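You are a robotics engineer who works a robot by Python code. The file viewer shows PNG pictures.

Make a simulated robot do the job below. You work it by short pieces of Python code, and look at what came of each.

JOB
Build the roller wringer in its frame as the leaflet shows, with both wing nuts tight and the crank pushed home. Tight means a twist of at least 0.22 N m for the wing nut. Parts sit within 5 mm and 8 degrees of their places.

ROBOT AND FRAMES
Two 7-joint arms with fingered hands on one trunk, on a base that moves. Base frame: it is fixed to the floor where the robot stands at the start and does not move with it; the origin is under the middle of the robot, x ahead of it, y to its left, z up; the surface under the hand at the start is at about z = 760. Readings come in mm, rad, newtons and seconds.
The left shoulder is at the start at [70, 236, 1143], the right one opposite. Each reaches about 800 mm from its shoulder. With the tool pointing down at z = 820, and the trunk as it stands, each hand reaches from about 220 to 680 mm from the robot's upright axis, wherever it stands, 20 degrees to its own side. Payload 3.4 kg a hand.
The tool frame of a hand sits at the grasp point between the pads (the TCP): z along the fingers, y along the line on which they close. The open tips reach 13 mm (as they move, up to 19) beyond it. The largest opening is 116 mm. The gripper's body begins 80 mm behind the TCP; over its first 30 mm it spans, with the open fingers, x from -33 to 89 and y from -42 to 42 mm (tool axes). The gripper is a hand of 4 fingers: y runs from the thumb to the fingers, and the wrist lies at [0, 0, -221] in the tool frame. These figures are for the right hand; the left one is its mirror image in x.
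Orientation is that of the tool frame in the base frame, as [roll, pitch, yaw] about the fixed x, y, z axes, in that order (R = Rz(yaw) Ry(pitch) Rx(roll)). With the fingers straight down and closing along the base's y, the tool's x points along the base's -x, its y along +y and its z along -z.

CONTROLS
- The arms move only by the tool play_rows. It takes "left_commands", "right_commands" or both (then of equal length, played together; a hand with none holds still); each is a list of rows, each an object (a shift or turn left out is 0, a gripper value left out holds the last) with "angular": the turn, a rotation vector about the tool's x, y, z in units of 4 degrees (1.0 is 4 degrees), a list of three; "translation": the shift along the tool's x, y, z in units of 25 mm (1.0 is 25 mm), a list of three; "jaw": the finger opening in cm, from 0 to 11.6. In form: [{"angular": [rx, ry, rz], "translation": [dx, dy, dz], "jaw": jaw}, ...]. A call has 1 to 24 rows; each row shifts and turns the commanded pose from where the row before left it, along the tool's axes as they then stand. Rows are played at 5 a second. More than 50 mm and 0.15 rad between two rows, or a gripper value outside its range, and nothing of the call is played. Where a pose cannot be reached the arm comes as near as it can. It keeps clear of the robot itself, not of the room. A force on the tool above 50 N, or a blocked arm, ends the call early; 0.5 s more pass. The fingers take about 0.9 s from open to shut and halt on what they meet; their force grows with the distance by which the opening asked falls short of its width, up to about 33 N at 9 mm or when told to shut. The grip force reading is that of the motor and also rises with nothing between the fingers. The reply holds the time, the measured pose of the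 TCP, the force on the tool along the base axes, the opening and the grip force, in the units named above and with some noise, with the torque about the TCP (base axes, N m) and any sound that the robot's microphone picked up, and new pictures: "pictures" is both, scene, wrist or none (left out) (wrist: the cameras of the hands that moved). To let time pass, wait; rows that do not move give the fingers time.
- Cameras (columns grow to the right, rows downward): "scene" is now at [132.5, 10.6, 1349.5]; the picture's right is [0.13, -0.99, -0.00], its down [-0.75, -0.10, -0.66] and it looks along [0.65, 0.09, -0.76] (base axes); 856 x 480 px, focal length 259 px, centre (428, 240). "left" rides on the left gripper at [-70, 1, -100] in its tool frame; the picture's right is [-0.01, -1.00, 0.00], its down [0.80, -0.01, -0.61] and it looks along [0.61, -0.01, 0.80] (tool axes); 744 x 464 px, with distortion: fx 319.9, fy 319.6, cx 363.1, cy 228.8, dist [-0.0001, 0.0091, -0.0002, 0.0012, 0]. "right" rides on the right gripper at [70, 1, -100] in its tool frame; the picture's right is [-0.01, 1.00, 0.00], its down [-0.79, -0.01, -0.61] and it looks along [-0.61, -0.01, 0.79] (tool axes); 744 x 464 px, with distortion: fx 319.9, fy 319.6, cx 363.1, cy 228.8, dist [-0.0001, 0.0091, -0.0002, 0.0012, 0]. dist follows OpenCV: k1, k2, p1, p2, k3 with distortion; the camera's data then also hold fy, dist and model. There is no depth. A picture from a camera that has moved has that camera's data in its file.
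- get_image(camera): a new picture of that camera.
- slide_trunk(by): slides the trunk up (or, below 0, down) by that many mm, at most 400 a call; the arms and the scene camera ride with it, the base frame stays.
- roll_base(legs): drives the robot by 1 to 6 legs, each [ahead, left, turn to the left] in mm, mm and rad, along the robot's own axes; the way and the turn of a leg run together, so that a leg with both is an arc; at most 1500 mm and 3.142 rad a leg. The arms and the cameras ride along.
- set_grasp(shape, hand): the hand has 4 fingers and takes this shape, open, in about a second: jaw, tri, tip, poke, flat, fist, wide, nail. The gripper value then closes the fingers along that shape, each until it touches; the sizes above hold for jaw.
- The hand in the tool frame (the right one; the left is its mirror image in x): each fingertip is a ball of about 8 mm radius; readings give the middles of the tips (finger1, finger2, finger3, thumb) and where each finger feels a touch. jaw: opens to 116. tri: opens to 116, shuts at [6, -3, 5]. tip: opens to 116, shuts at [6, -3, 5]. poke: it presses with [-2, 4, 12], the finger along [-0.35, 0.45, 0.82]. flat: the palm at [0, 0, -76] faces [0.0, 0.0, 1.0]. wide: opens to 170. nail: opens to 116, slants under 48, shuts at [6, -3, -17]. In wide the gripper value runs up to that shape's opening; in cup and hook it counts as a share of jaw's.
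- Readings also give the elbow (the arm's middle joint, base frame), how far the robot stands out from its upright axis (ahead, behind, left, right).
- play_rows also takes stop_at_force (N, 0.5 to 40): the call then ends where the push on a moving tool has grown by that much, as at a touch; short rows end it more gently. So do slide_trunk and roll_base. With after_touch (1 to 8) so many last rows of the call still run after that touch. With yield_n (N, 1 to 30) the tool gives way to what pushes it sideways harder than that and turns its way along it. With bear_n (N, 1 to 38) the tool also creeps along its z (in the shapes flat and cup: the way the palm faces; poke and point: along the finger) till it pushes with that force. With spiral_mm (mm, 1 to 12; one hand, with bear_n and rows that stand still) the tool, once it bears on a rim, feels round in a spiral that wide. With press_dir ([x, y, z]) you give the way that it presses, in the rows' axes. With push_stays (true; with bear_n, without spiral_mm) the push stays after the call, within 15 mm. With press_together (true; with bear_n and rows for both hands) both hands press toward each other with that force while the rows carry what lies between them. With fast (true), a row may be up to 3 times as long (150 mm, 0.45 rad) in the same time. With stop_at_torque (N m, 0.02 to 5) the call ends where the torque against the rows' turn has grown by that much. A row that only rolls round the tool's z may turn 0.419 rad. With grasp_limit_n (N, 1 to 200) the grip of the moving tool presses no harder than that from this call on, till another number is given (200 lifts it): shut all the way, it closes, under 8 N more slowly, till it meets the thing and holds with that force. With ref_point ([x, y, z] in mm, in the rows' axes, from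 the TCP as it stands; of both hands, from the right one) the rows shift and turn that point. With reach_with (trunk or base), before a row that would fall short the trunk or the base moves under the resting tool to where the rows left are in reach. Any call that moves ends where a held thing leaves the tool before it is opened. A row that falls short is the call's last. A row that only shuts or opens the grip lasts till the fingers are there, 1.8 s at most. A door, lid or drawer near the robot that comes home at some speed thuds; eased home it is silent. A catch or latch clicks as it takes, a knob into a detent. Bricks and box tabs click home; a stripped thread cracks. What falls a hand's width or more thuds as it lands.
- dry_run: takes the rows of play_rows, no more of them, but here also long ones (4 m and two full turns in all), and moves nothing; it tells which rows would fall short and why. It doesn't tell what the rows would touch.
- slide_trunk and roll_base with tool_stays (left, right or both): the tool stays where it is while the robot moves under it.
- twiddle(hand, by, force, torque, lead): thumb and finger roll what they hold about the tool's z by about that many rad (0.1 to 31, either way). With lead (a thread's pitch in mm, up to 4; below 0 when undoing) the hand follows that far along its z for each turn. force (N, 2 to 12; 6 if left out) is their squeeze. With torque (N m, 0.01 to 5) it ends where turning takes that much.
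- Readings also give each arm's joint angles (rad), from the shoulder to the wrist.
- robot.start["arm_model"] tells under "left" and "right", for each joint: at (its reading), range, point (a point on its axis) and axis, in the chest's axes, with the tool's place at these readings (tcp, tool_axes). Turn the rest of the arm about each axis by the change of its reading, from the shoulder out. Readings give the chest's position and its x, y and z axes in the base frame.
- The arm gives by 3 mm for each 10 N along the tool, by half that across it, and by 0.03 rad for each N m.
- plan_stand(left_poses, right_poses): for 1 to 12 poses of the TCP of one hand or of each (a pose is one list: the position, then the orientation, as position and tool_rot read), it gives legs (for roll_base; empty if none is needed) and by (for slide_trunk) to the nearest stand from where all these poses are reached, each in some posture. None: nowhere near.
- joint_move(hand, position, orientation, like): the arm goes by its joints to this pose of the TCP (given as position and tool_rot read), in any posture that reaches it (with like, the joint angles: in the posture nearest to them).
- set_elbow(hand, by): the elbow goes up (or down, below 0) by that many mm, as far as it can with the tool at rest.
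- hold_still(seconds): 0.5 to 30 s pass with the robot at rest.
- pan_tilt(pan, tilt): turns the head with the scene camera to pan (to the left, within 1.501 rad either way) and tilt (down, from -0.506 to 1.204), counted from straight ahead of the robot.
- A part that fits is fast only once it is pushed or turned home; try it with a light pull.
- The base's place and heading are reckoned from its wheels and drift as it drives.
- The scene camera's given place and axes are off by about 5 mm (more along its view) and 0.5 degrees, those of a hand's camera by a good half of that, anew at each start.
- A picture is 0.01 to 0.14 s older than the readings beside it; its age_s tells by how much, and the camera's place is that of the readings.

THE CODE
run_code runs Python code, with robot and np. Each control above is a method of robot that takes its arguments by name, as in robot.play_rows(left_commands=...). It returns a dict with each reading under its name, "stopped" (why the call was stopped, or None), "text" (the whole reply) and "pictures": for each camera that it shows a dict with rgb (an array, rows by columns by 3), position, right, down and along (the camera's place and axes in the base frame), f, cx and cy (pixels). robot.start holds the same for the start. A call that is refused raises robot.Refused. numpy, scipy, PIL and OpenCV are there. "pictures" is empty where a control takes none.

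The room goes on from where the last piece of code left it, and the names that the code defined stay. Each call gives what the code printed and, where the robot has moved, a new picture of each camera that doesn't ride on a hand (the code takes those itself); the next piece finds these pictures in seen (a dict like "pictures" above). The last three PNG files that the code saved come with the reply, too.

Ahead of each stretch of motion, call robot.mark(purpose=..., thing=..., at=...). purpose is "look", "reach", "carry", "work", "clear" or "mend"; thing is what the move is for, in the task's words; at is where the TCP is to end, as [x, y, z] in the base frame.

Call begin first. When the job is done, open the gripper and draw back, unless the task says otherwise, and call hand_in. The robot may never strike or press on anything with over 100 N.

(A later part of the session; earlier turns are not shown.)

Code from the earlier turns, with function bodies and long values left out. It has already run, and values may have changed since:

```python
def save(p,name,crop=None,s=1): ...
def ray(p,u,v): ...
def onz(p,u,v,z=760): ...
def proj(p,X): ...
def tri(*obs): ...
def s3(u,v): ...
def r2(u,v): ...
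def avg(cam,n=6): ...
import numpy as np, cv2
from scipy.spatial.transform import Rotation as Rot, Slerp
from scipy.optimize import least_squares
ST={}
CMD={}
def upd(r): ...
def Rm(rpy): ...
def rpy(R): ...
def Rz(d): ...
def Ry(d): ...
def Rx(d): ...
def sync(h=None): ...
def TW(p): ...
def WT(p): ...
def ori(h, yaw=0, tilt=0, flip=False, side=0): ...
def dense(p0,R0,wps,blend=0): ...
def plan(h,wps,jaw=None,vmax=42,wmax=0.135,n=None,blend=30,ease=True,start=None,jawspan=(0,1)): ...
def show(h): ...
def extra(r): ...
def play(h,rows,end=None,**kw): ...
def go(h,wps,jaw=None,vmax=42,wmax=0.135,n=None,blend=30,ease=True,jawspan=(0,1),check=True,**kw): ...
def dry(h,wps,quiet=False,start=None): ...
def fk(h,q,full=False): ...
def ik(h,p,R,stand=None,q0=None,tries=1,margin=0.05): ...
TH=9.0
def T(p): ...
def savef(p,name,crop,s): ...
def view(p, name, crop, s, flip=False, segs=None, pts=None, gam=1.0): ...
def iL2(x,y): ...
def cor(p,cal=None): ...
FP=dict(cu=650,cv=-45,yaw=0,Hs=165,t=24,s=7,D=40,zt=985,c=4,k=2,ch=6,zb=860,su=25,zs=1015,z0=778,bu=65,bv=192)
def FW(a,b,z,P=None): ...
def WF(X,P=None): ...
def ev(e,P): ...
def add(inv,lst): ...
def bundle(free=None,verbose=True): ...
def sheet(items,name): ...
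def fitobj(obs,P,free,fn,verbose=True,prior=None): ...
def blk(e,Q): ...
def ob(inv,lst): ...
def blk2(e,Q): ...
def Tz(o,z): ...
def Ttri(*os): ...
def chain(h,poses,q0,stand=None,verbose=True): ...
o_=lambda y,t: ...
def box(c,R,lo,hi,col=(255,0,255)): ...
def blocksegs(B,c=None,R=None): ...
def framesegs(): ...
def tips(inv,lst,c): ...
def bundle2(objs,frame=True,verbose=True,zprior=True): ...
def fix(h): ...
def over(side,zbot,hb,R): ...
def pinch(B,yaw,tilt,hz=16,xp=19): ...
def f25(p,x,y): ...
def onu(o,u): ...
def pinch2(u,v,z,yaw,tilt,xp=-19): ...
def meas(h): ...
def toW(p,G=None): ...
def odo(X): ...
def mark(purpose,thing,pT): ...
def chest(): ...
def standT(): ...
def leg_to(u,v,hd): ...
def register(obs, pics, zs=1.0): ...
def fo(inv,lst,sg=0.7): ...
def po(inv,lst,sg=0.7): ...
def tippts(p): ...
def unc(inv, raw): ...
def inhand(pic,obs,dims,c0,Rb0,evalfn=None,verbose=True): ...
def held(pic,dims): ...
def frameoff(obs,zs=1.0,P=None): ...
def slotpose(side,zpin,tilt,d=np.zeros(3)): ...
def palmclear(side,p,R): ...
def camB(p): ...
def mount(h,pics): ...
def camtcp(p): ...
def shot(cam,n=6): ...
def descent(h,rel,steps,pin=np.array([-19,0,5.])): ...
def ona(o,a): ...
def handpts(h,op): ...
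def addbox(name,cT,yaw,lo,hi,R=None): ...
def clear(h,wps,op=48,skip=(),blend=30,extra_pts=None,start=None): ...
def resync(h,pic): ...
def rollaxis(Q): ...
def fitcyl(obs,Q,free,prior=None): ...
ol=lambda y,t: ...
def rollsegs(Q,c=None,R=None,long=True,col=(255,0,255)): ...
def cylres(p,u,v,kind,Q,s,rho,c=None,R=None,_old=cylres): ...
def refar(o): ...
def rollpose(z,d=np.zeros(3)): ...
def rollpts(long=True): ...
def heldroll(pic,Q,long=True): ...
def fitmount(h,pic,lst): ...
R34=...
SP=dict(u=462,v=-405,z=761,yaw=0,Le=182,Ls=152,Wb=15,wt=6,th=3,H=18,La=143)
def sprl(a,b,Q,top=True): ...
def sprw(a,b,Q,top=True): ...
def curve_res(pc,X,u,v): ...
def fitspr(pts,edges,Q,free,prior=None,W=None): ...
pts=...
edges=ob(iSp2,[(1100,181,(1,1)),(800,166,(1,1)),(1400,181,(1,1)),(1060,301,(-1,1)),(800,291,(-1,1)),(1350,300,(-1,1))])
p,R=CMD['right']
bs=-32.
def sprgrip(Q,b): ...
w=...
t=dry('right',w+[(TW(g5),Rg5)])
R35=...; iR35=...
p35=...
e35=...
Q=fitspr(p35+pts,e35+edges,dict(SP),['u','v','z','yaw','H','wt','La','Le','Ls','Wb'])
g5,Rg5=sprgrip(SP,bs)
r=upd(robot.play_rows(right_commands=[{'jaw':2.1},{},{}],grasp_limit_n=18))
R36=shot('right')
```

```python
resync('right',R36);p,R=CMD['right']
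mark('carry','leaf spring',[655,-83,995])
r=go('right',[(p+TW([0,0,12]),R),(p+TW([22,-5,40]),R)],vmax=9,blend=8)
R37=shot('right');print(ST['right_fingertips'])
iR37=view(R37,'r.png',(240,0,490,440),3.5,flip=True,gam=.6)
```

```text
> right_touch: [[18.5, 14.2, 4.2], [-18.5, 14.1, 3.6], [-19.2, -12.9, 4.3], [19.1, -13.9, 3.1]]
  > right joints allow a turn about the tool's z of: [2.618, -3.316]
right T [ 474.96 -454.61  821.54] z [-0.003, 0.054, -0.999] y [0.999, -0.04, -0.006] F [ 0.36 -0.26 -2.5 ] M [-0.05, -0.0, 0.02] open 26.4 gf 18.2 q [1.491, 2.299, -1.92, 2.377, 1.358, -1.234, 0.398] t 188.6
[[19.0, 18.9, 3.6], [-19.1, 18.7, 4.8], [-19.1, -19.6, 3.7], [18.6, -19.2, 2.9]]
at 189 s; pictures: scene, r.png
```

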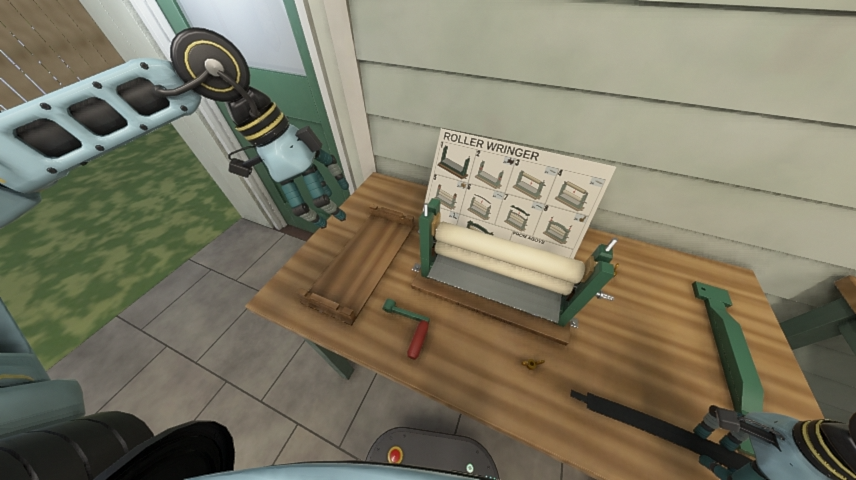

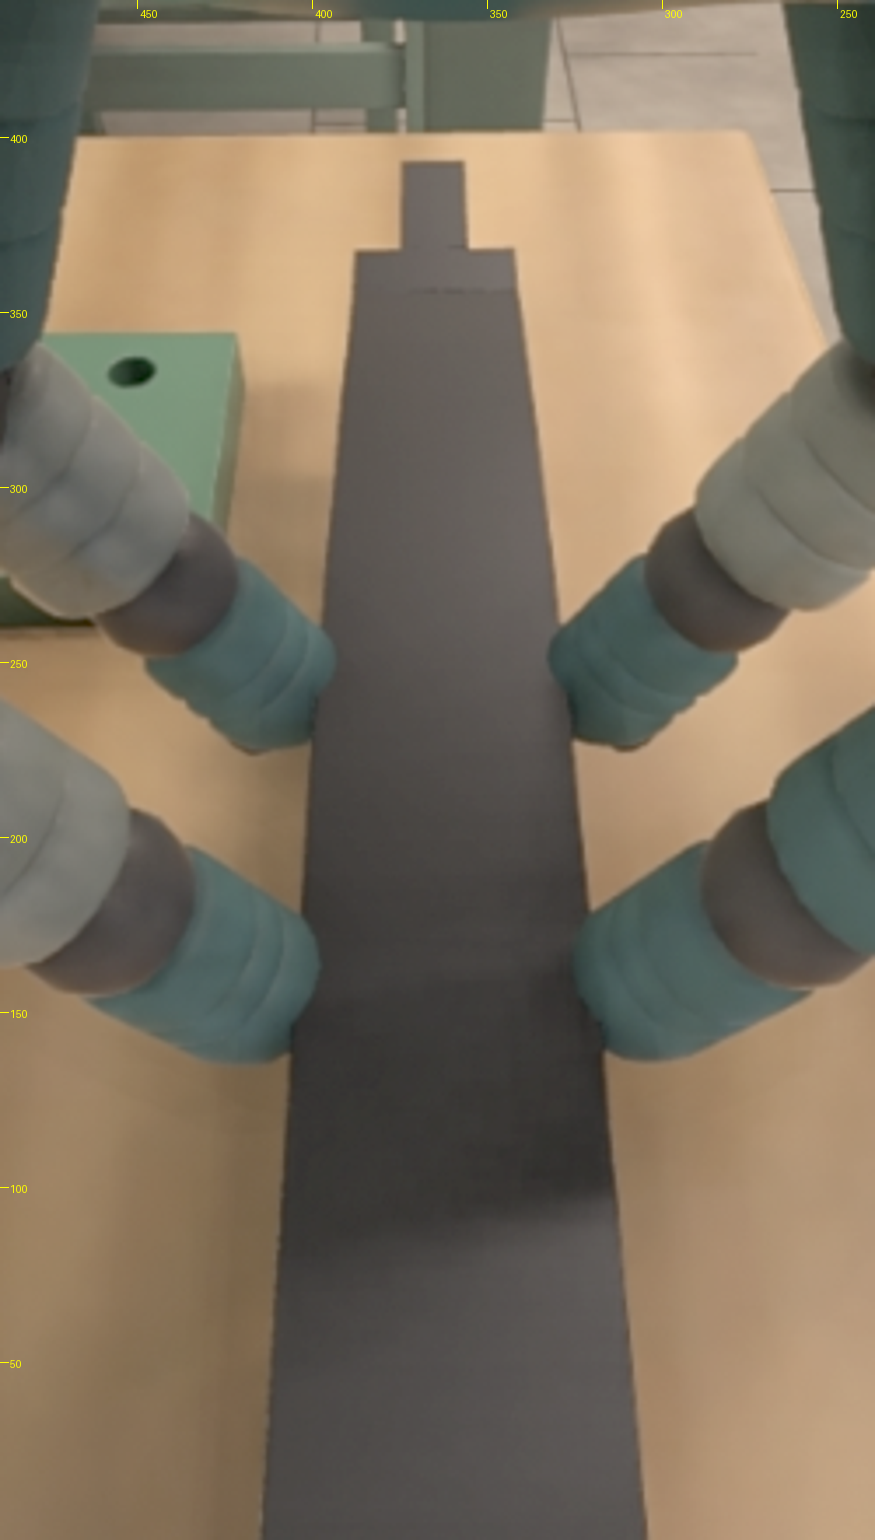

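```python
def sprhand(pic,pts,edges,c0,R0_):
    pt,Rt=pic['tcp'];pc=cor(pic)
    def f(x):
        Rb=R0_@Rot.from_rotvec(np.radians(x[3:])).as_matrix();W=lambda a,b:pt+Rt@(x[:3]+Rb@sprl(a,b,SP));r=[]
        for p,u,v,e in pts: r+=list(proj(pc,W(*eval(e,{},SP)))[0]-[u,v])
        for p,u,v,(sa,top) in edges: r.append(curve_res(pc,[W(sa*SP['Wb'],b) for b in np.linspace(-150,150,101)],u,v))
        return np.r_[r,x[4]/1.0]
    s=least_squares(f,np.r_[c0,0,0,0],loss='soft_l1');print('spring in hand',s.x,'rms',np.sqrt((s.fun**2).mean()));return s.x[:3],R0_@Rot.from_rotvec(np.radians(s.x[3:])).as_matrix()
p,R=R36['tcp'];hs_=R.T@(TW([SP['u'],SP['v'],SP['z']])-p);Rhs=R.T@Rz(TH+SP['yaw']);print(hs_)
p37=ob(iR37,[(402,162,'wt,-Le'),(464,162,'-wt,-Le'),(355,252,'Wb,-Ls'),(514,249,'-Wb,-Ls'),(401,251,'wt,-Ls'),(469,250,'-wt,-Ls')])
e37=ob(iR37,[(341,400,(1,1)),(327,560,(1,1)),(305,850,(1,1)),(288,1120,(1,1)),(276,1300,(1,1)),(262,1520,(1,1)),(531,400,(-1,1)),(551,560,(-1,1)),(584,850,(-1,1)),(609,1120,(-1,1)),(627,1300,(-1,1)),(646,1520,(-1,1))])
hs_,Rhs=sprhand(R37,p37,e37,hs_,Rhs)
def sprpose(z,d=np.zeros(3)):
    R=Rz(TH+FP['yaw'])@Rhs.T;return FW(0,0,z)+TW(d)-R@hs_,R
P_=np.array([(*(hs_+Rhs@sprl(0,b,SP)),6 if abs(b)>145 else 12) for b in np.linspace(-176,176,30)])
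resync('right',R37);p,R=CMD['right']
w=[(TW([545,-450,930]),R),(TW([585,-400,1070]),R),sprpose(1045,[-25,-80,10]),sprpose(1040),sprpose(1004)]
t=dry('right',w+[sprpose(972)]);c=clear('right',w,op=26,blend=25,extra_pts=P_,skip=('spring','table'))
if 'every' in t:
    r=go('right',w,blend=25,vmax=30)
    R38=shot('right');L17=shot('left')
    def sprsegs(pic):
        p,R=pic['tcp'];W=lambda a,b:p+R@(hs_+Rhs@sprl(a,b,SP));Q=SP
        out=[(Q['wt'],Q['Le']),(Q['wt'],Q['Ls'])]+[(Q['Wb'],b) for b in np.linspace(Q['Ls'],-Q['Ls'],15)]+[(Q['wt'],-Q['Ls']),(Q['wt'],-Q['Le'])]
        out=out+[(-a,b) for a,b in out[::-1]]+out[:1]
        return [(W(*out[i]),W(*out[i+1])) for i in range(len(out)-1)]
    view(cor(R38),'r.png',(300,300,430,435),7,flip=True,gam=.6,segs=sprsegs(R38)+framesegs())
    iR38=view(R38,'a.png',(300,300,430,435),7,flip=True,gam=.6)
    iL17=unc(view(cor(L17),'l.png',(310,220,440,330),8,flip=True,gam=.7,segs=sprsegs(R38)),L17)
```

```text
[30.99  1.14 21.79]
spring in hand [29.25  0.3  22.67 -0.77  0.23  0.07] rms 0.22068255674659668
18 every row is in reach
right fingertips at the last pose, as now bent (base frame): [[680.0, 42.0, 986.0], [686.0, 4.0, 984.0], [648.0, -1.0, 984.0], [643.0, 36.0, 987.0]]
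clear {'postL': 8.8, 'studL': 11.0, 'postR': 8.8, 'studR': 11.0, 'bar': 39.8, 'rollers': 38.1}
  > right_touch: [[19.2, 13.9, 3.5], [-19.2, 14.2, 3.5], [-18.8, -14.0, 4.0], [19.4, -13.8, 3.6]]
  > right joints allow a turn about the tool's z of: [1.571, -4.363]
right T [ 657.61  -83.   1023.34] z [0.009, 0.063, -0.998] y [1.0, -0.015, 0.009] F [-0.68 -1.11 -3.9 ] M [-0.07, -0.04, -0.03] open 26.3 gf 17.7 q [1.681, 0.698, -1.393, 1.747, 1.705, -1.735, 1.347] t 194.1
at 194 s; pictures: scene, r.png, a.png, l.png
```

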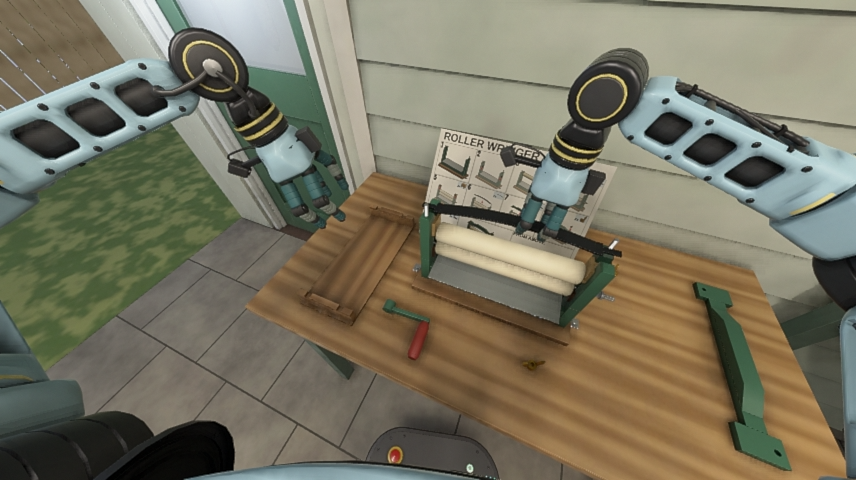

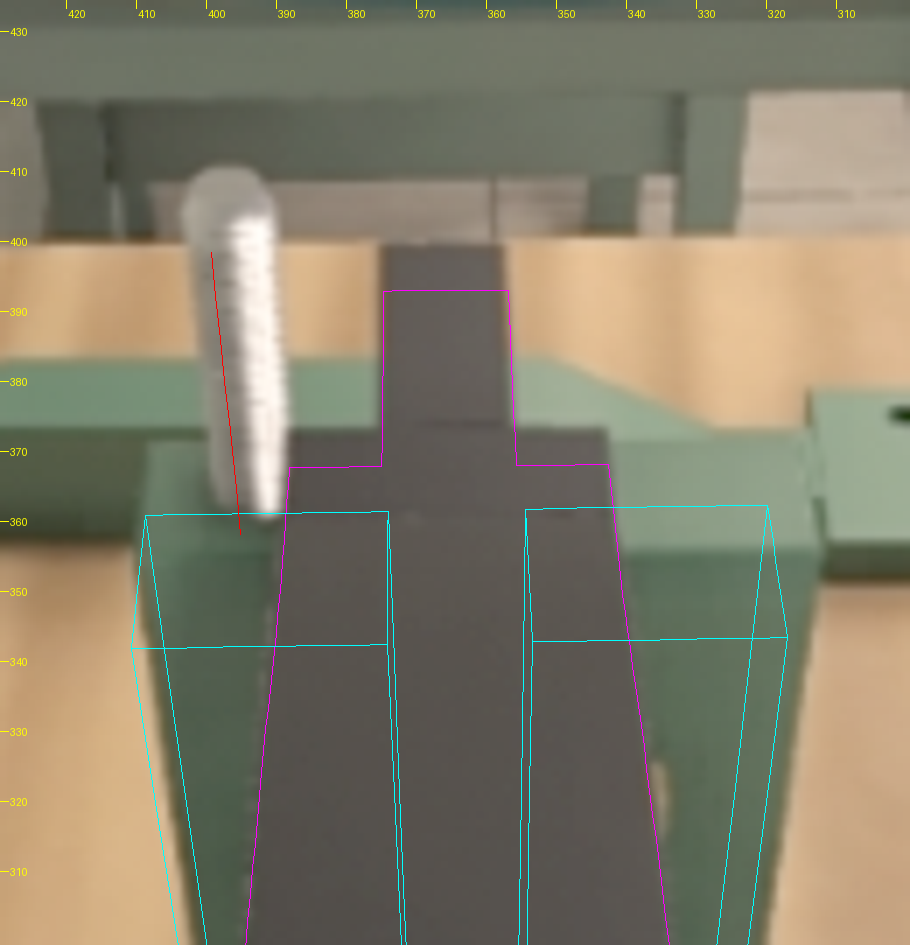

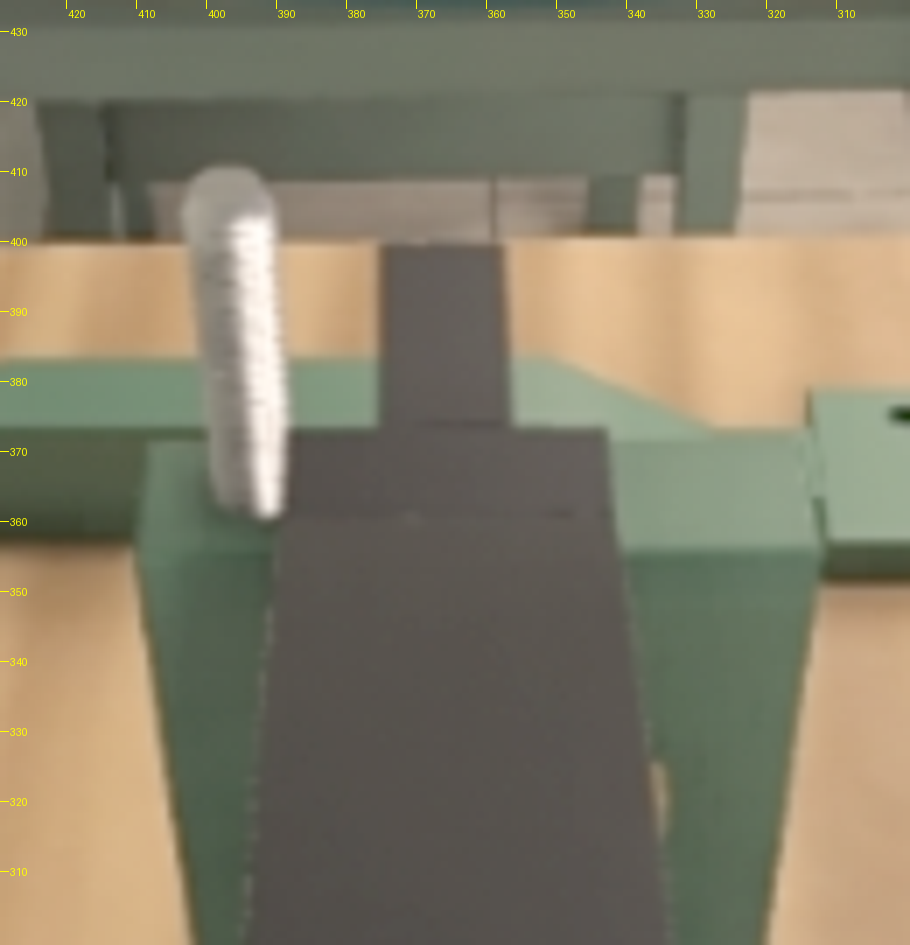

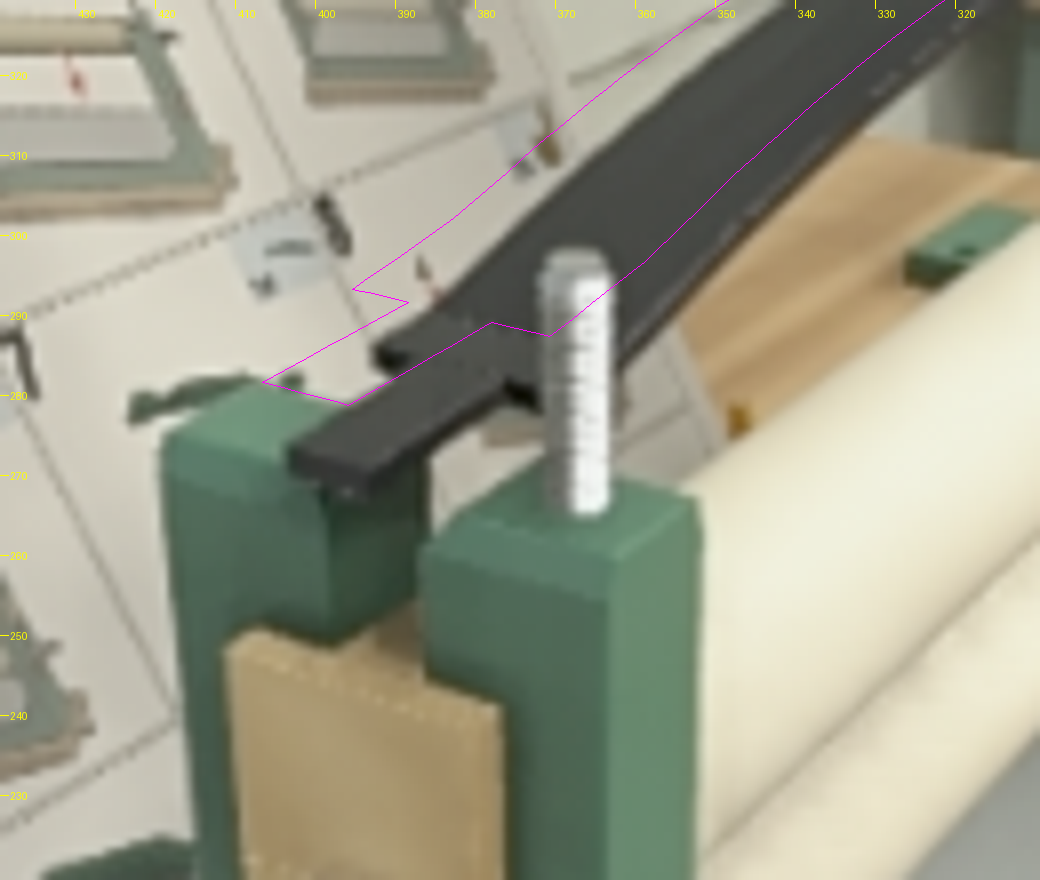

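```python
import inspect
R39=shot('right',8); L18=shot('left',8)
iR39=view(R39,'/tmp/a.png',(300,300,430,435),7,True)
iL18=view(L18,'/tmp/b.png',(310,220,440,330),8,True)
iR39f=view(cor(R39),'/tmp/c.png',(0,0,744,464),1.6,True,segs=sprsegs(R39))
print(WT(R39['tcp'][0]), WT(CMD['right'][0]))
```

```text
[ 655.67  -79.95 1025.67] [ 654.53  -82.13 1024.77]
at 194 s; pictures: a.png, b.png, c.png
```

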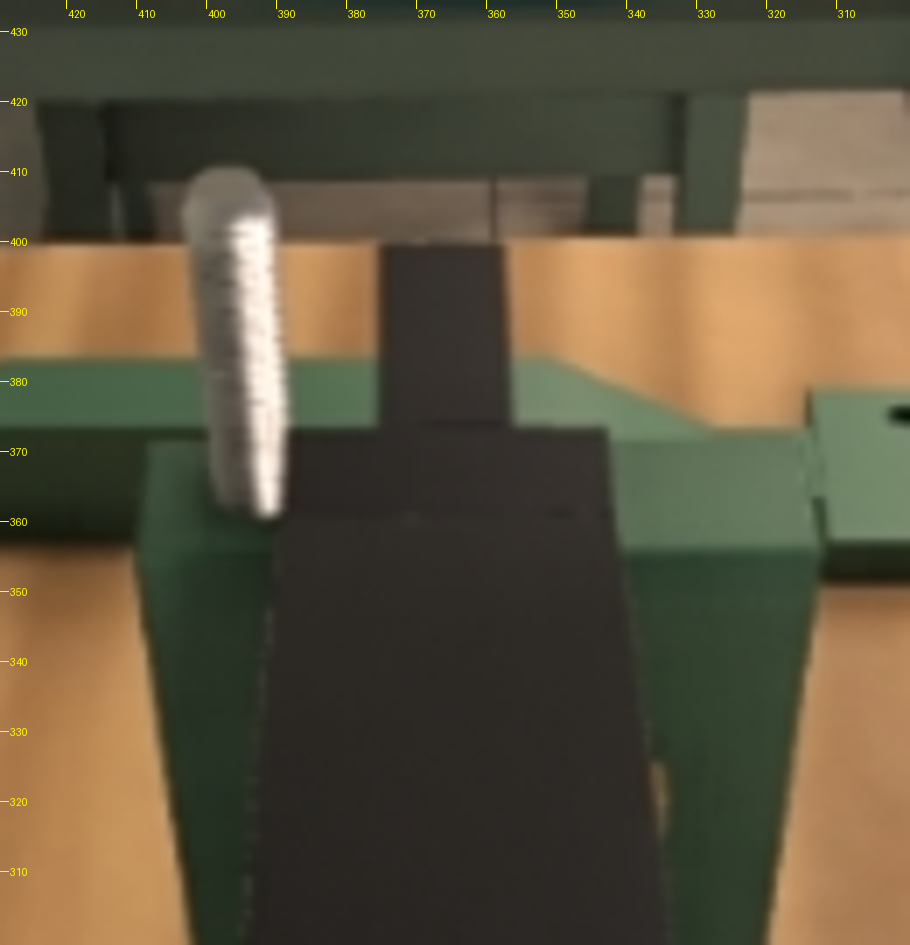

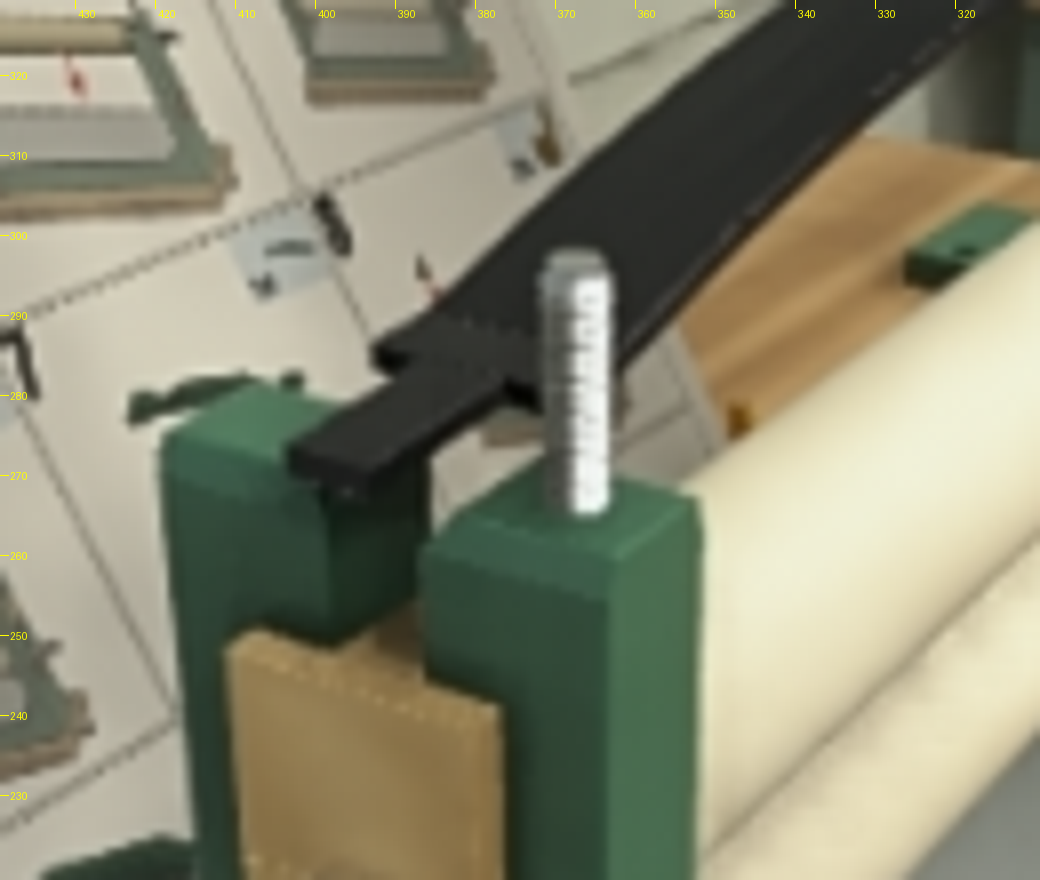

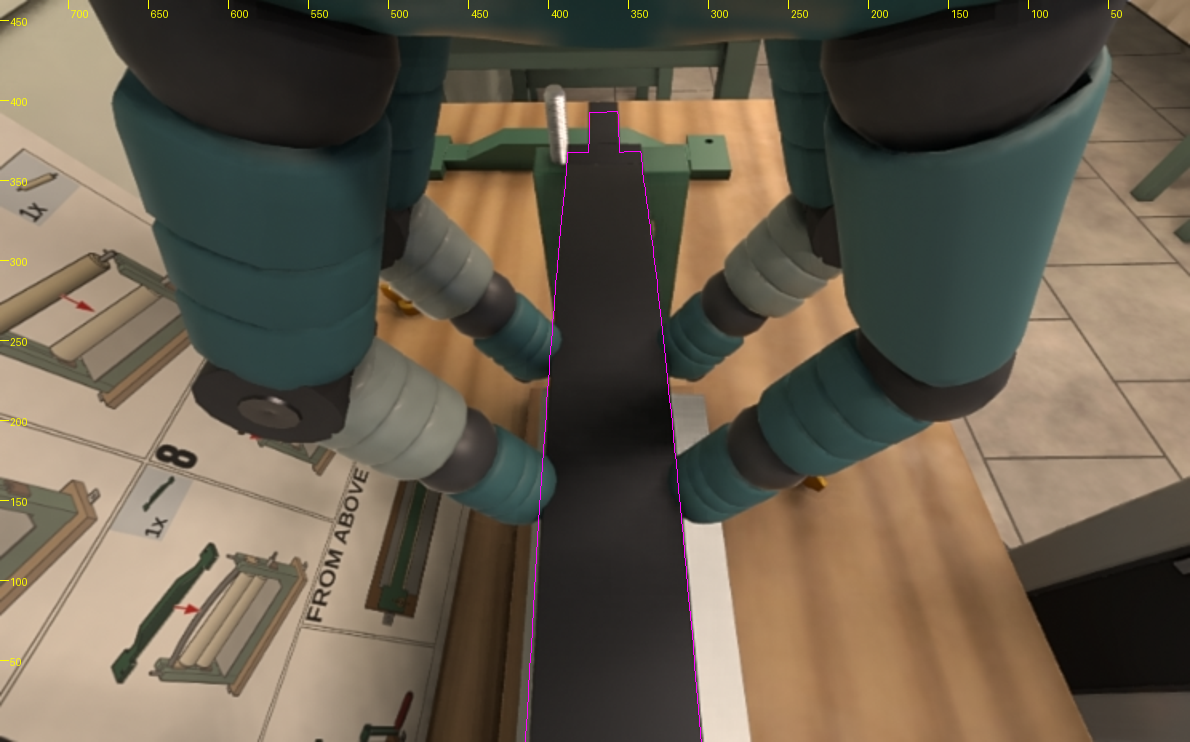

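```python
oR=ob(iR39,[(135,553,'(D,Ri,zc)'),(823,548,'(-D,Ri,zc)'),(148,442,'(D,Ro+k,zt)'),(810,440,'(-D,Ro+k,zt)'),(227,200,'(su,-Hs,zs)')])
dR=frameoff(oR,zs=3)
oL=ob(iL18,[(162,434,'(D,Lo-k,zt)'),(160,467,'(D,Lo,zc)'),(608,597,'(-D,Lo,zc)'),(614,560,'(-D,Lo-k,zt)'),(575,262,'(-su,Hs,zs)'),(697,497,'(-D,Li+k,zt)'),(258,380,'(D,Li+k,zt)')])
dL=frameoff(oL,zs=3)
def shift(segs,d): return [(s[0]+TW(d),s[1]+TW(d))+tuple(s[2:]) for s in segs]
view(cor(R39),'/tmp/a.png',(300,300,430,435),7,True,segs=shift(framesegs(),dR))
view(cor(L18),'/tmp/b.png',(310,220,440,330),8,True,segs=shift(framesegs(),dL))
```

```text
frame seen off by [-2.06  2.56  6.27] rms 3.288239643253906
frame seen off by [-1.31  1.16  1.45] rms 0.47128400553300653
at 194 s; pictures: a.png, b.png
```

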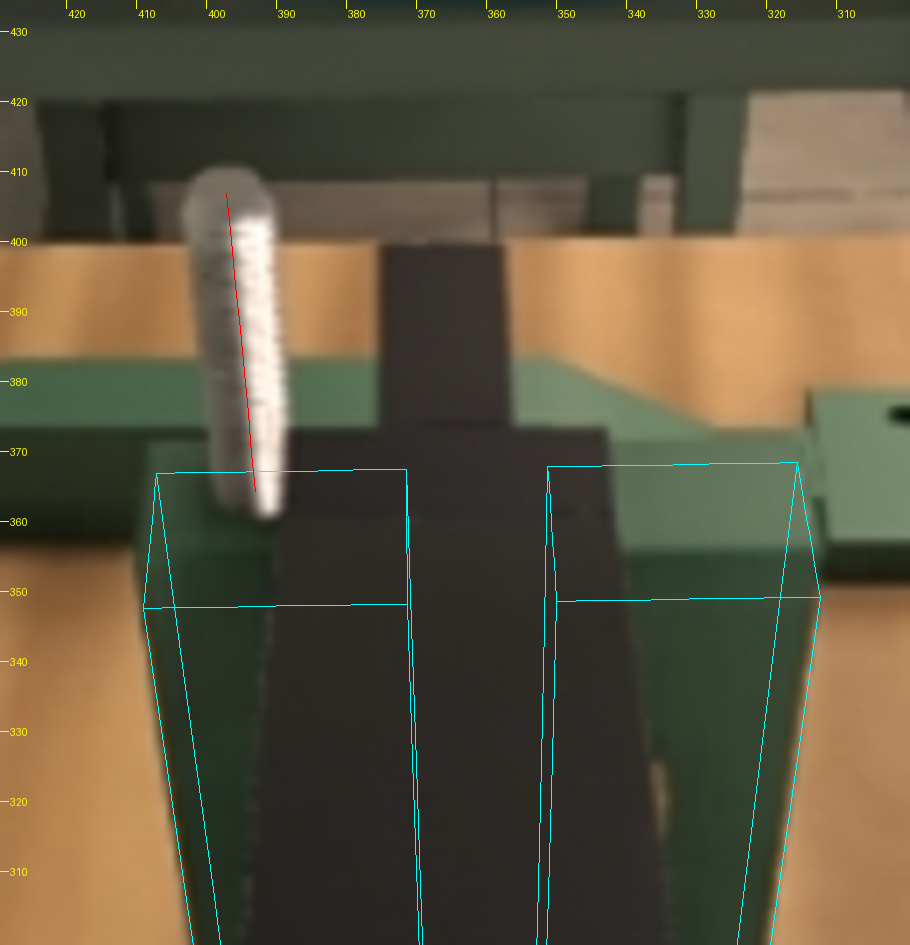

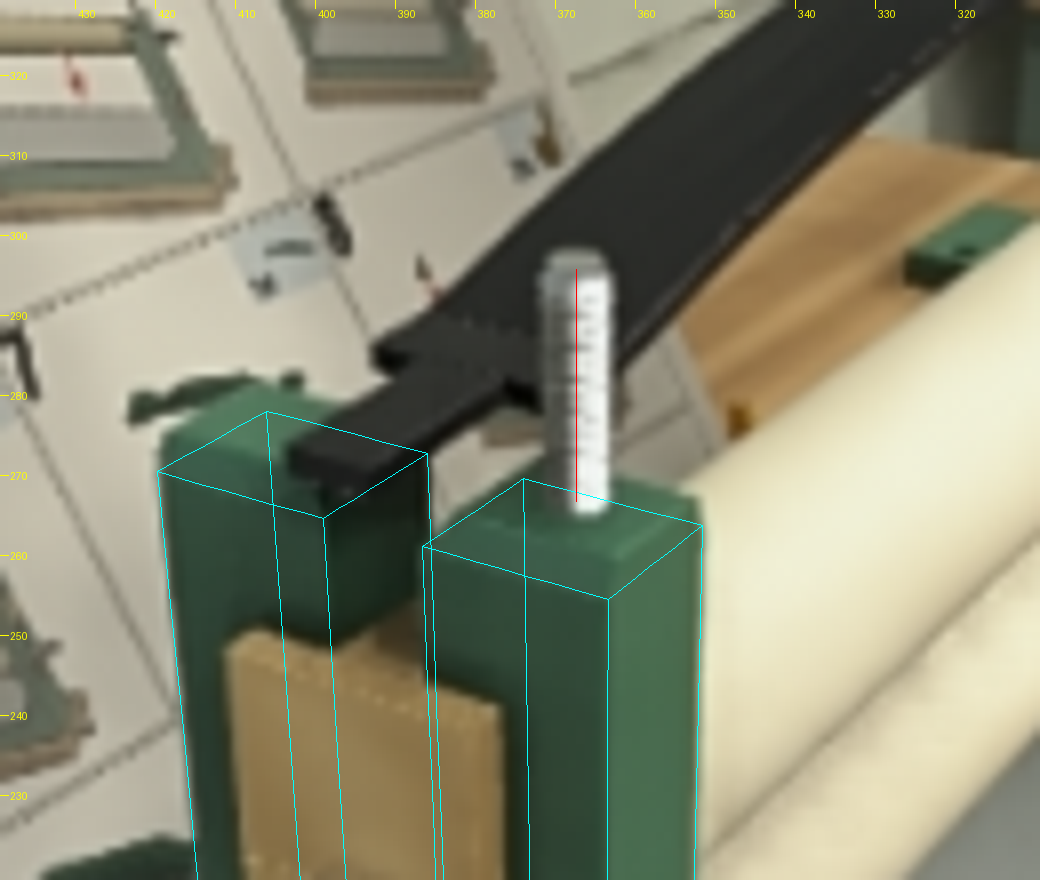

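```python
oR=ob(iR39,[(135,553,'(D,Ri-k,zt)'),(823,548,'(-D,Ri-k,zt)'),(148,442,'(D,Ro+k,zt)'),(810,440,'(-D,Ro+k,zt)'),(227,200,'(su,-Hs,zs)')])
dR=frameoff(oR,zs=5)
sR=ob(iR39,[(381,244,'(wt,-Le,1)'),(502,244,'(-wt,-Le,1)'),(378,428,'(wt,-Ls,1)'),(511,428,'(-wt,-Ls,1)'),(608,428,'(-Wb,-Ls,1)')])
sL=ob(iL18,[(290,447,'(wt,Le,1)'),(372,464,'(-wt,Le,1)'),(288,470,'(wt,Le,0)'),(372,490,'(-wt,Le,0)'),(375,345,'(Wb,Ls,1)'),(375,364,'(Wb,Ls,0)'),(503,372,'(-wt,Ls,1)'),(503,397,'(-wt,Ls,0)')])
def fitsprF(sets,x0,extraR=None):
    def W(x,a,b,top,d): return FW(*(x[:3]+Rot.from_rotvec(np.radians(x[3:])).as_matrix()@sprl(a,b,SP,top)))+TW(d)
    def f(x):
        r=[x[4]/2]
        for obs,d in sets:
            for p,u,v,e in obs: r+=list(proj(cor(p),W(x,*eval(e,{},dict(SP)),d))[0]-[u,v])
        return np.array(r)
    s=least_squares(f,x0,loss='soft_l1');print('spring in frame',s.x,'res',np.round(s.fun,1))
    for b in (180,152,-152,-180): print(b,s.x[:3]+Rot.from_rotvec(np.radians(s.x[3:])).as_matrix()@sprl(0,b,SP,False))
    return s.x
xs=fitsprF([(sR,dR),(sL,dL)],np.array([0,0,1004,0,0,0.]))
xs1=fitsprF([(sR,dR)],np.array([0,0,1004,0,0,0.]))
xs2=fitsprF([(sL,dL)],np.array([0,0,1004,0,0,0.]))
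print(ST.keys())
```

```text
frame seen off by [-2.03  3.73  6.34] rms 0.44978110037743035
spring in frame [  3.36  -2.84 998.58  -1.19  -0.29  -0.08] res [-0.1  0.3 -0.5 -0.4 -0.3  0.1  0.1 -0.3  0.3  0.3  0.5  0.5  1.1  0.2  0.3 -0.  -0.  -0.1 -0.5  0.4  0.7  0.2 -0.7 -0.6 -0.1 -0.7 -0.9]
180 [  3.63 177.12 994.84]
152 [  3.59 149.12 995.42]
-152 [   3.13 -154.81 1001.74]
-180 [   3.09 -182.8  1002.33]
spring in frame [  3.32  -3.58 995.45  -2.17  -0.4   -0.07] res [-0.2  0.3 -0.1 -0.4  0.1  0.  -0.2 -0.3  0.   0.4  0.2]
180 [  3.55 176.29 988.64]
152 [  3.51 148.31 989.7 ]
-152 [   3.12 -155.47 1001.21]
-180 [   3.09 -183.45 1002.27]
spring in frame [  9.86 -13.98 999.39  -3.58   0.22  -0.73] res [ 0.1  0.   0.7  0.3  0.1 -0.6 -0.2 -0.  -0.4  0.2  0.7 -0.1 -0.5  0.2  0.1 -0.1 -0.3]
180 [ 12.12 165.66 988.15]
152 [ 11.77 137.71 989.9 ]
-152 [   7.94 -165.67 1008.88]
-180 [   7.59 -193.61 1010.63]
dict_keys(['stopped', 'text', 'time', 'left_position', 'left_tool_rot', 'left_force', 'left_moment', 'left_opening', 'left_grasp_force', 'left_shape', 'left_fingertips', 'left_joint angles', 'left_elbow', 'right_position', 'right_tool_rot', 'right_force', 'right_moment', 'right_opening', 'right_grasp_force', 'right_shape', 'right_fingertips', 'right_joint angles', 'right_elbow', 'trunk travel left (down, up)', 'robot x, y, heading', 'stands out', 'chest position', 'chest axes', 'head pan, tilt', 'arm_model', "left joints allow a turn about the tool's z of", "right joints allow a turn about the tool's z of", 'left_mean force', 'right_mean force', 'right_touch', 'stopped in row 7 (right hand)', 'left_touch', 'stopped in row 15 (left hand)'])
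at 194 s; pictures: none, as the robot has not moved
```

```python
RF=Rz(TH+FP['yaw'])
def corrpose(tcp,xs,xd,d):
    p,R=tcp; Rc=Rot.from_rotvec(np.radians(xs[3:])).as_matrix(); Rd=Rot.from_rotvec(np.radians(xd[3:])).as_matrix()
    pf=WF(p-TW(d)); q=xd[:3]+Rd@Rc.T@(pf-xs[:3])
    return FW(*q)+TW(d), RF@Rd@Rc.T@RF.T@R
resync('right',R39)
xs[4]=0
P1=corrpose(R39['tcp'],xs,np.array([0,-0.4,995,0,0,0.]),dR)
print(WT(P1[0]))
mark('carry','leaf spring',WT(P1[0])+[0,0,-22])
r=go('right',[P1],n=3,stop_at_force=4)
R40=shot('right',6); L19=shot('left',6)
iR40=view(R40,'/tmp/a.png',(300,300,430,435),7,True)
iL19=view(L19,'/tmp/b.png',(310,220,440,330),8,True)
print(WT(R40['tcp'][0]))
```

```text
[ 652.37  -77.91 1021.47]
  > right_touch: [[18.5, 13.2, 4.0], [-18.6, 13.6, 4.9], [-18.4, -13.5, 4.7], [19.0, -14.8, 4.1]]
  > right joints allow a turn about the tool's z of: [1.571, -4.363]
right T [ 653.35  -83.04 1020.04] z [0.007, 0.081, -0.997] y [1.0, -0.015, 0.006] F [-0.08  0.11 -1.8 ] M [-0.09, -0.01, -0.04] open 25.9 gf 18.0 q [1.669, 0.712, -1.388, 1.77, 1.702, -1.716, 1.358] t 195.1
[ 653.44  -79.33 1021.17]
at 195 s; pictures: scene, a.png, b.png
```

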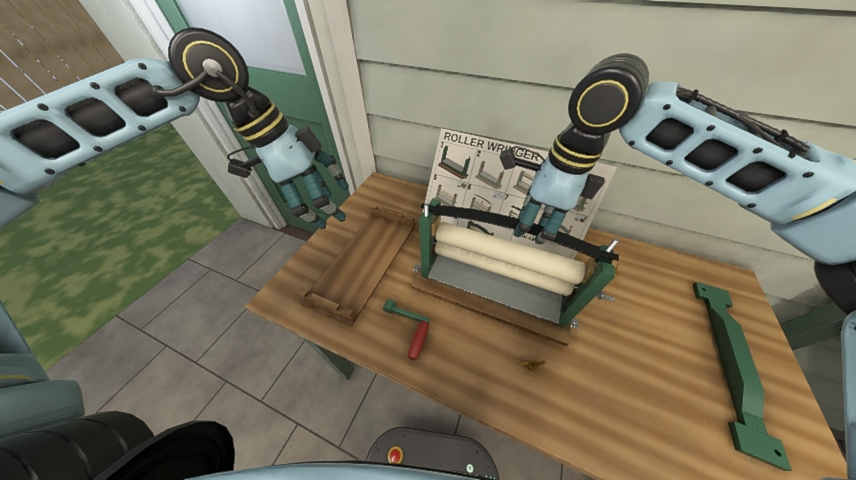

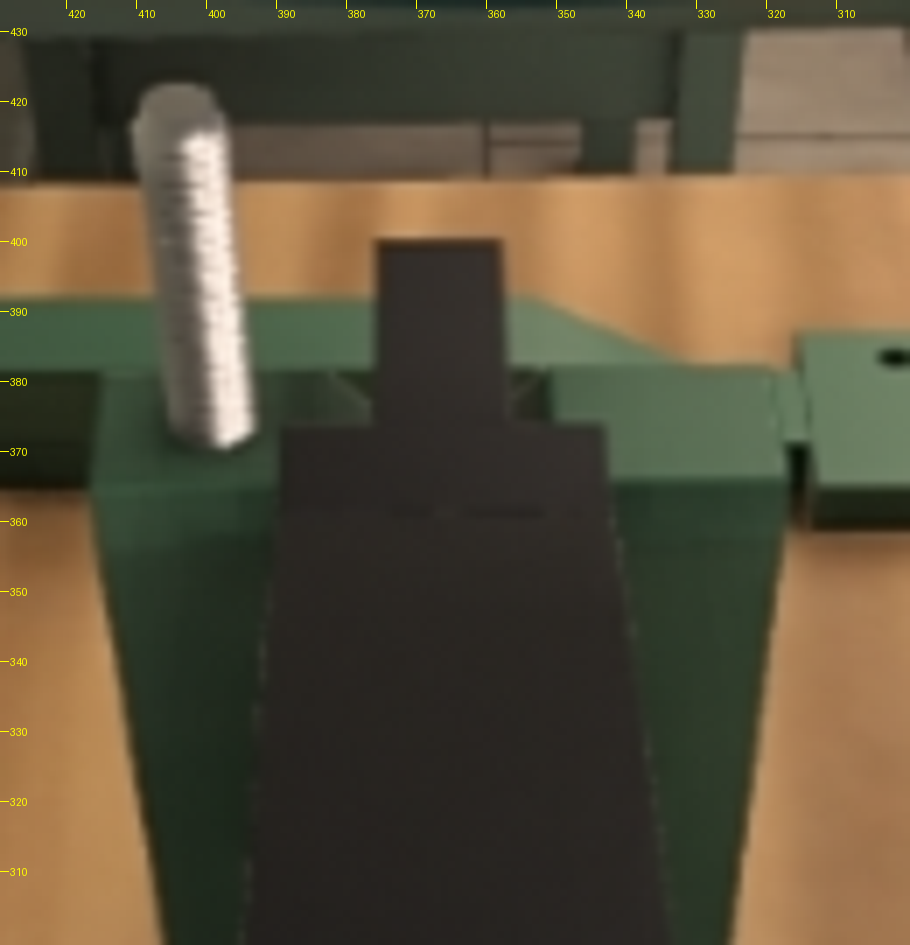

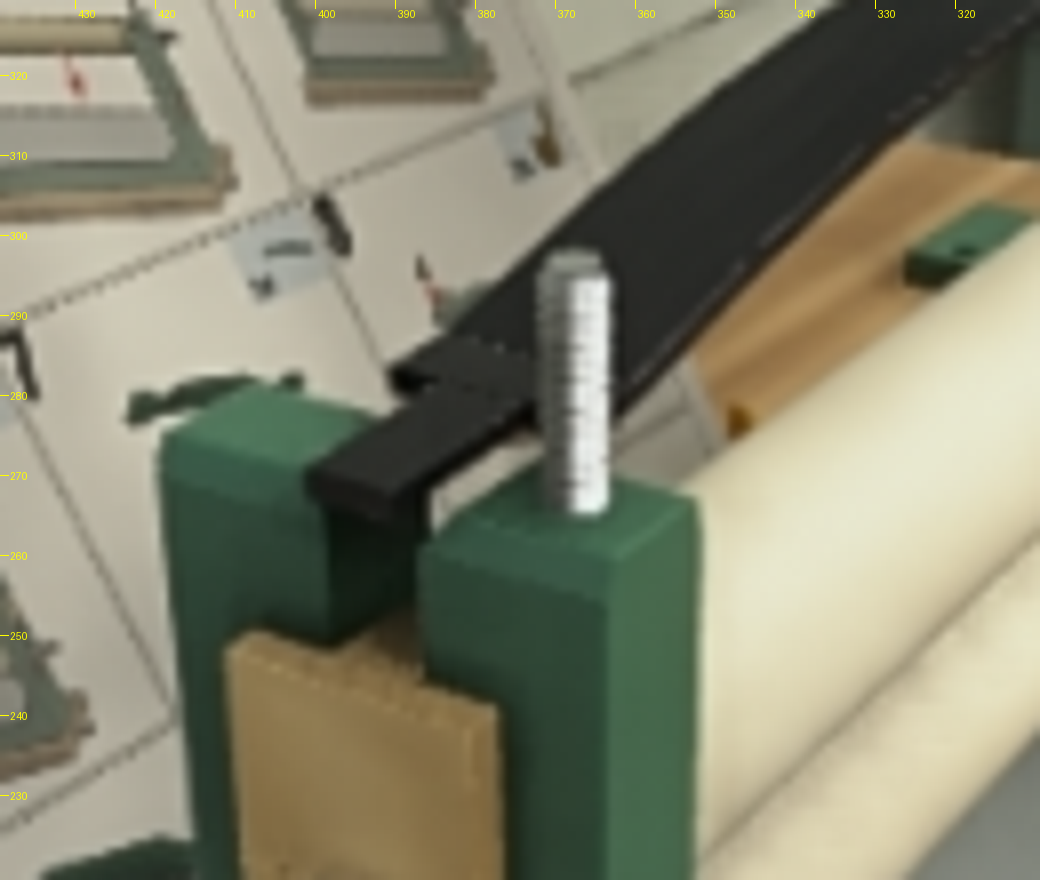

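```python
oR=ob(iR40,[(90,493,'(D,Ri-k,zt)'),(788,478,'(-D,Ri-k,zt)'),(104,374,'(D,Ro+k,zt)'),(773,367,'(-D,Ro+k,zt)'),(175,118,'(su,-Hs,zs)')])
dR=frameoff(oR,zs=5)
sR=ob(iR40,[(376,240,'(wt,-Le,1)'),(501,240,'(-wt,-Le,1)'),(373,425,'(wt,-Ls,1)'),(508,424,'(-wt,-Ls,1)'),(605,424,'(-Wb,-Ls,1)'),(280,427,'(Wb,-Ls,1)')])
sL=ob(iL19,[(307,473,'(wt,Le,1)'),(391,492,'(-wt,Le,1)'),(307,497,'(wt,Le,0)'),(391,517,'(-wt,Le,0)'),(391,368,'(Wb,Ls,1)'),(393,388,'(Wb,Ls,0)'),(525,398,'(-wt,Ls,1)'),(525,422,'(-wt,Ls,0)')])
xs=fitsprF([(sR,dR),(sL,dL)],np.array([0,0,995,0,0,0.]))
xs1=fitsprF([(sR,dR)],np.array([0,0,995,0,0,0.]))
```

```text
frame seen off by [-0.41  2.46  4.97] rms 0.27468196380107873
spring in frame [ -0.77   0.08 995.73  -0.52  -0.18   0.18] res [-0.1  0.2 -0.3 -0.  -0.1 -0.1  0.  -0.3  0.1  0.2  0.3 -0.   0.1  0.3  1.1  0.   0.5  0.1  0.  -0.2 -0.5  0.2  0.5  0.3 -0.9 -0.3 -0.1 -0.4 -1. ]
180 [ -1.35 180.08 994.1 ]
152 [ -1.26 152.08 994.36]
-152 [  -0.29 -151.91  997.11]
-180 [  -0.2  -179.91  997.36]
spring in frame [ -0.05   0.29 994.68  -0.94  -0.21  -0.07] res [-0.1  0.1 -0.1 -0.2  0.1 -0.  -0.1 -0.2 -0.   0.2  0.1  0.1  0. ]
180 [  0.18 180.26 991.72]
152 [  0.14 152.27 992.18]
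-152 [  -0.24 -151.69  997.18]
-180 [  -0.28 -179.69  997.64]
at 195 s; pictures: none, as the robot has not moved
```

```python
resync('right',R40); xs[4]=0
P2=corrpose(R40['tcp'],xs,np.array([0,0,972.0,0,0,0.]),dR)
P2a=(P2[0]+[0,0,16],P2[1])
r=go('right',[P2a,P2],n=7,stop_at_force=3.5)
R41=shot('right',6); L20=shot('left',6)
iR41=view(R41,'/tmp/a.png',(280,300,450,464),5.5,True)
iL20=view(L20,'/tmp/b.png',(310,200,440,330),7,True)
print(WT(R41['tcp'][0]),WT(P2[0]))
```

```text
> right_touch: [[18.4, 13.5, 4.1], [-18.9, 14.1, 4.2], [-18.8, -13.8, 4.3], [19.0, -14.8, 3.6]]
  > right joints allow a turn about the tool's z of: [1.571, -4.363]
  > stopped in row 7 (right hand): the force on the tool changed by as much as was asked; the commanded pose now lies on the row's line, as far along as the tool got
right T [ 654.44  -81.9  1001.54] z [0.006, 0.097, -0.995] y [1.0, -0.016, 0.005] F [ 0.13 -0.43 -0.8 ] M [0.12, -0.01, -0.02] open 26.4 gf 18.0 q [1.628, 0.733, -1.395, 1.792, 1.676, -1.67, 1.351] t 197.0
[ 653.12  -79.04 1003.74] [654.11 -79.6  997.16]
at 197 s; pictures: scene, a.png, b.png
```

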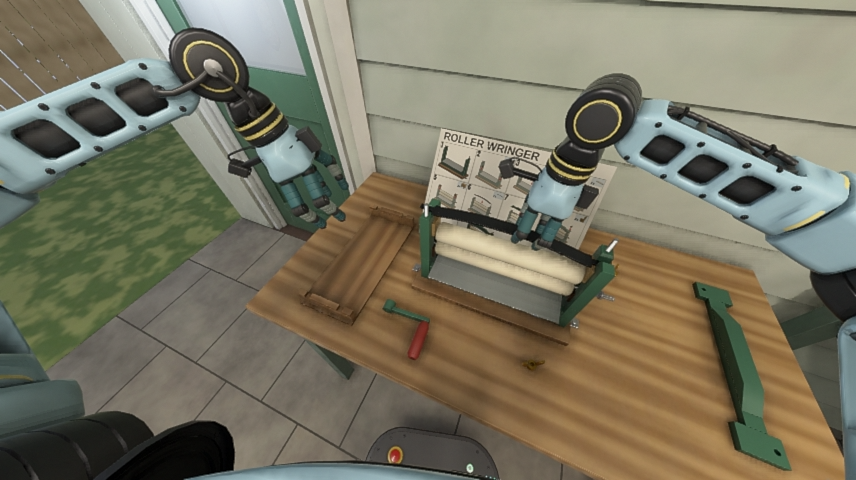

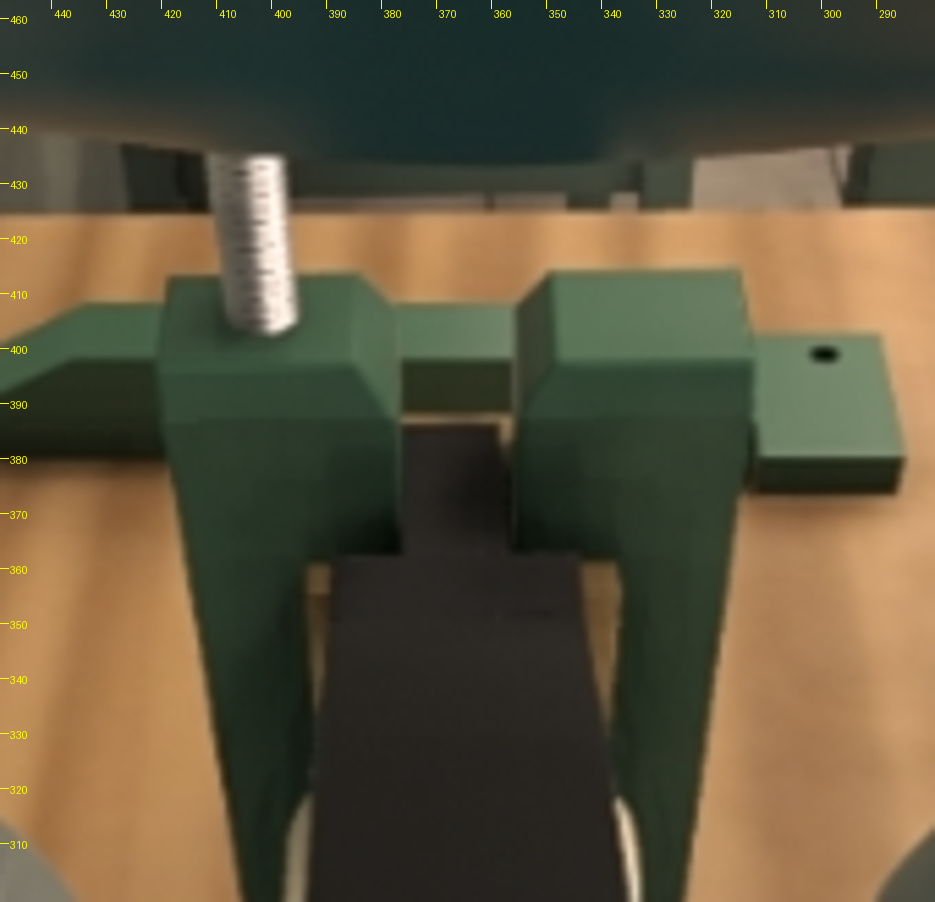

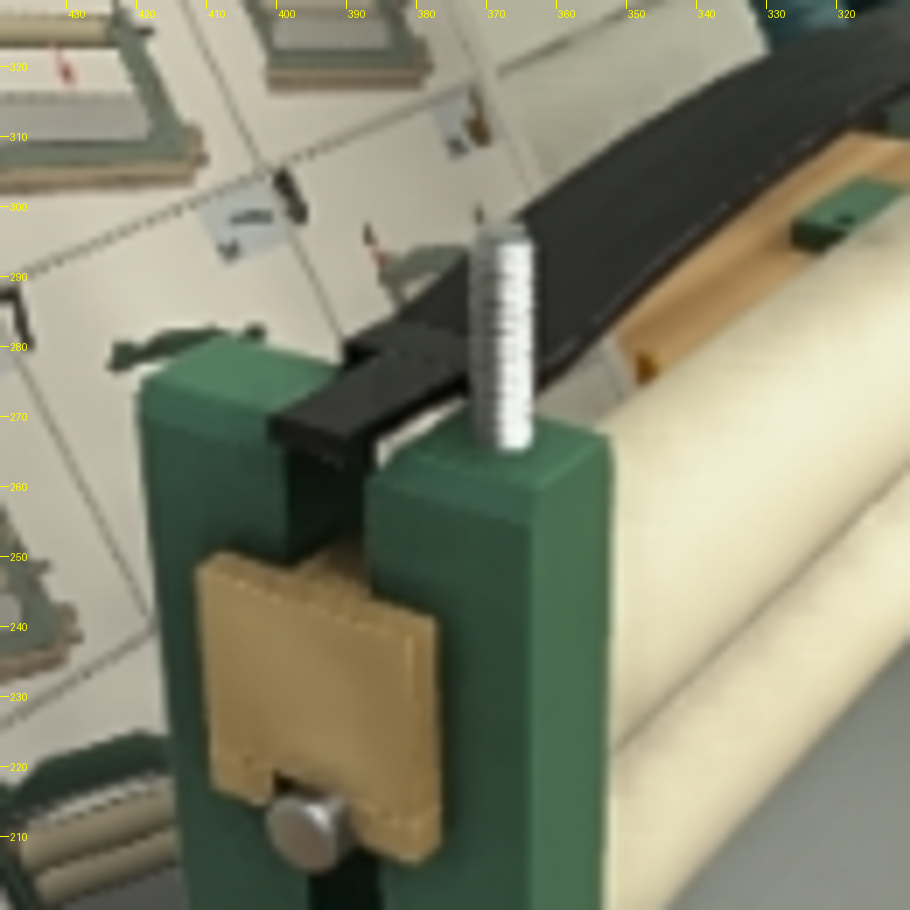

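```python
iL20=view(L20,'/tmp/b.png',(345,245,425,305),13,True,gam=0.55)
iR41=view(R41,'/tmp/a.png',(320,330,430,425),9,True,gam=0.55)
view(R41,'/tmp/c.png',(0,0,744,464),1.5,True,gam=0.7)
```

```text
at 197 s; pictures: b.png, a.png, c.png
```

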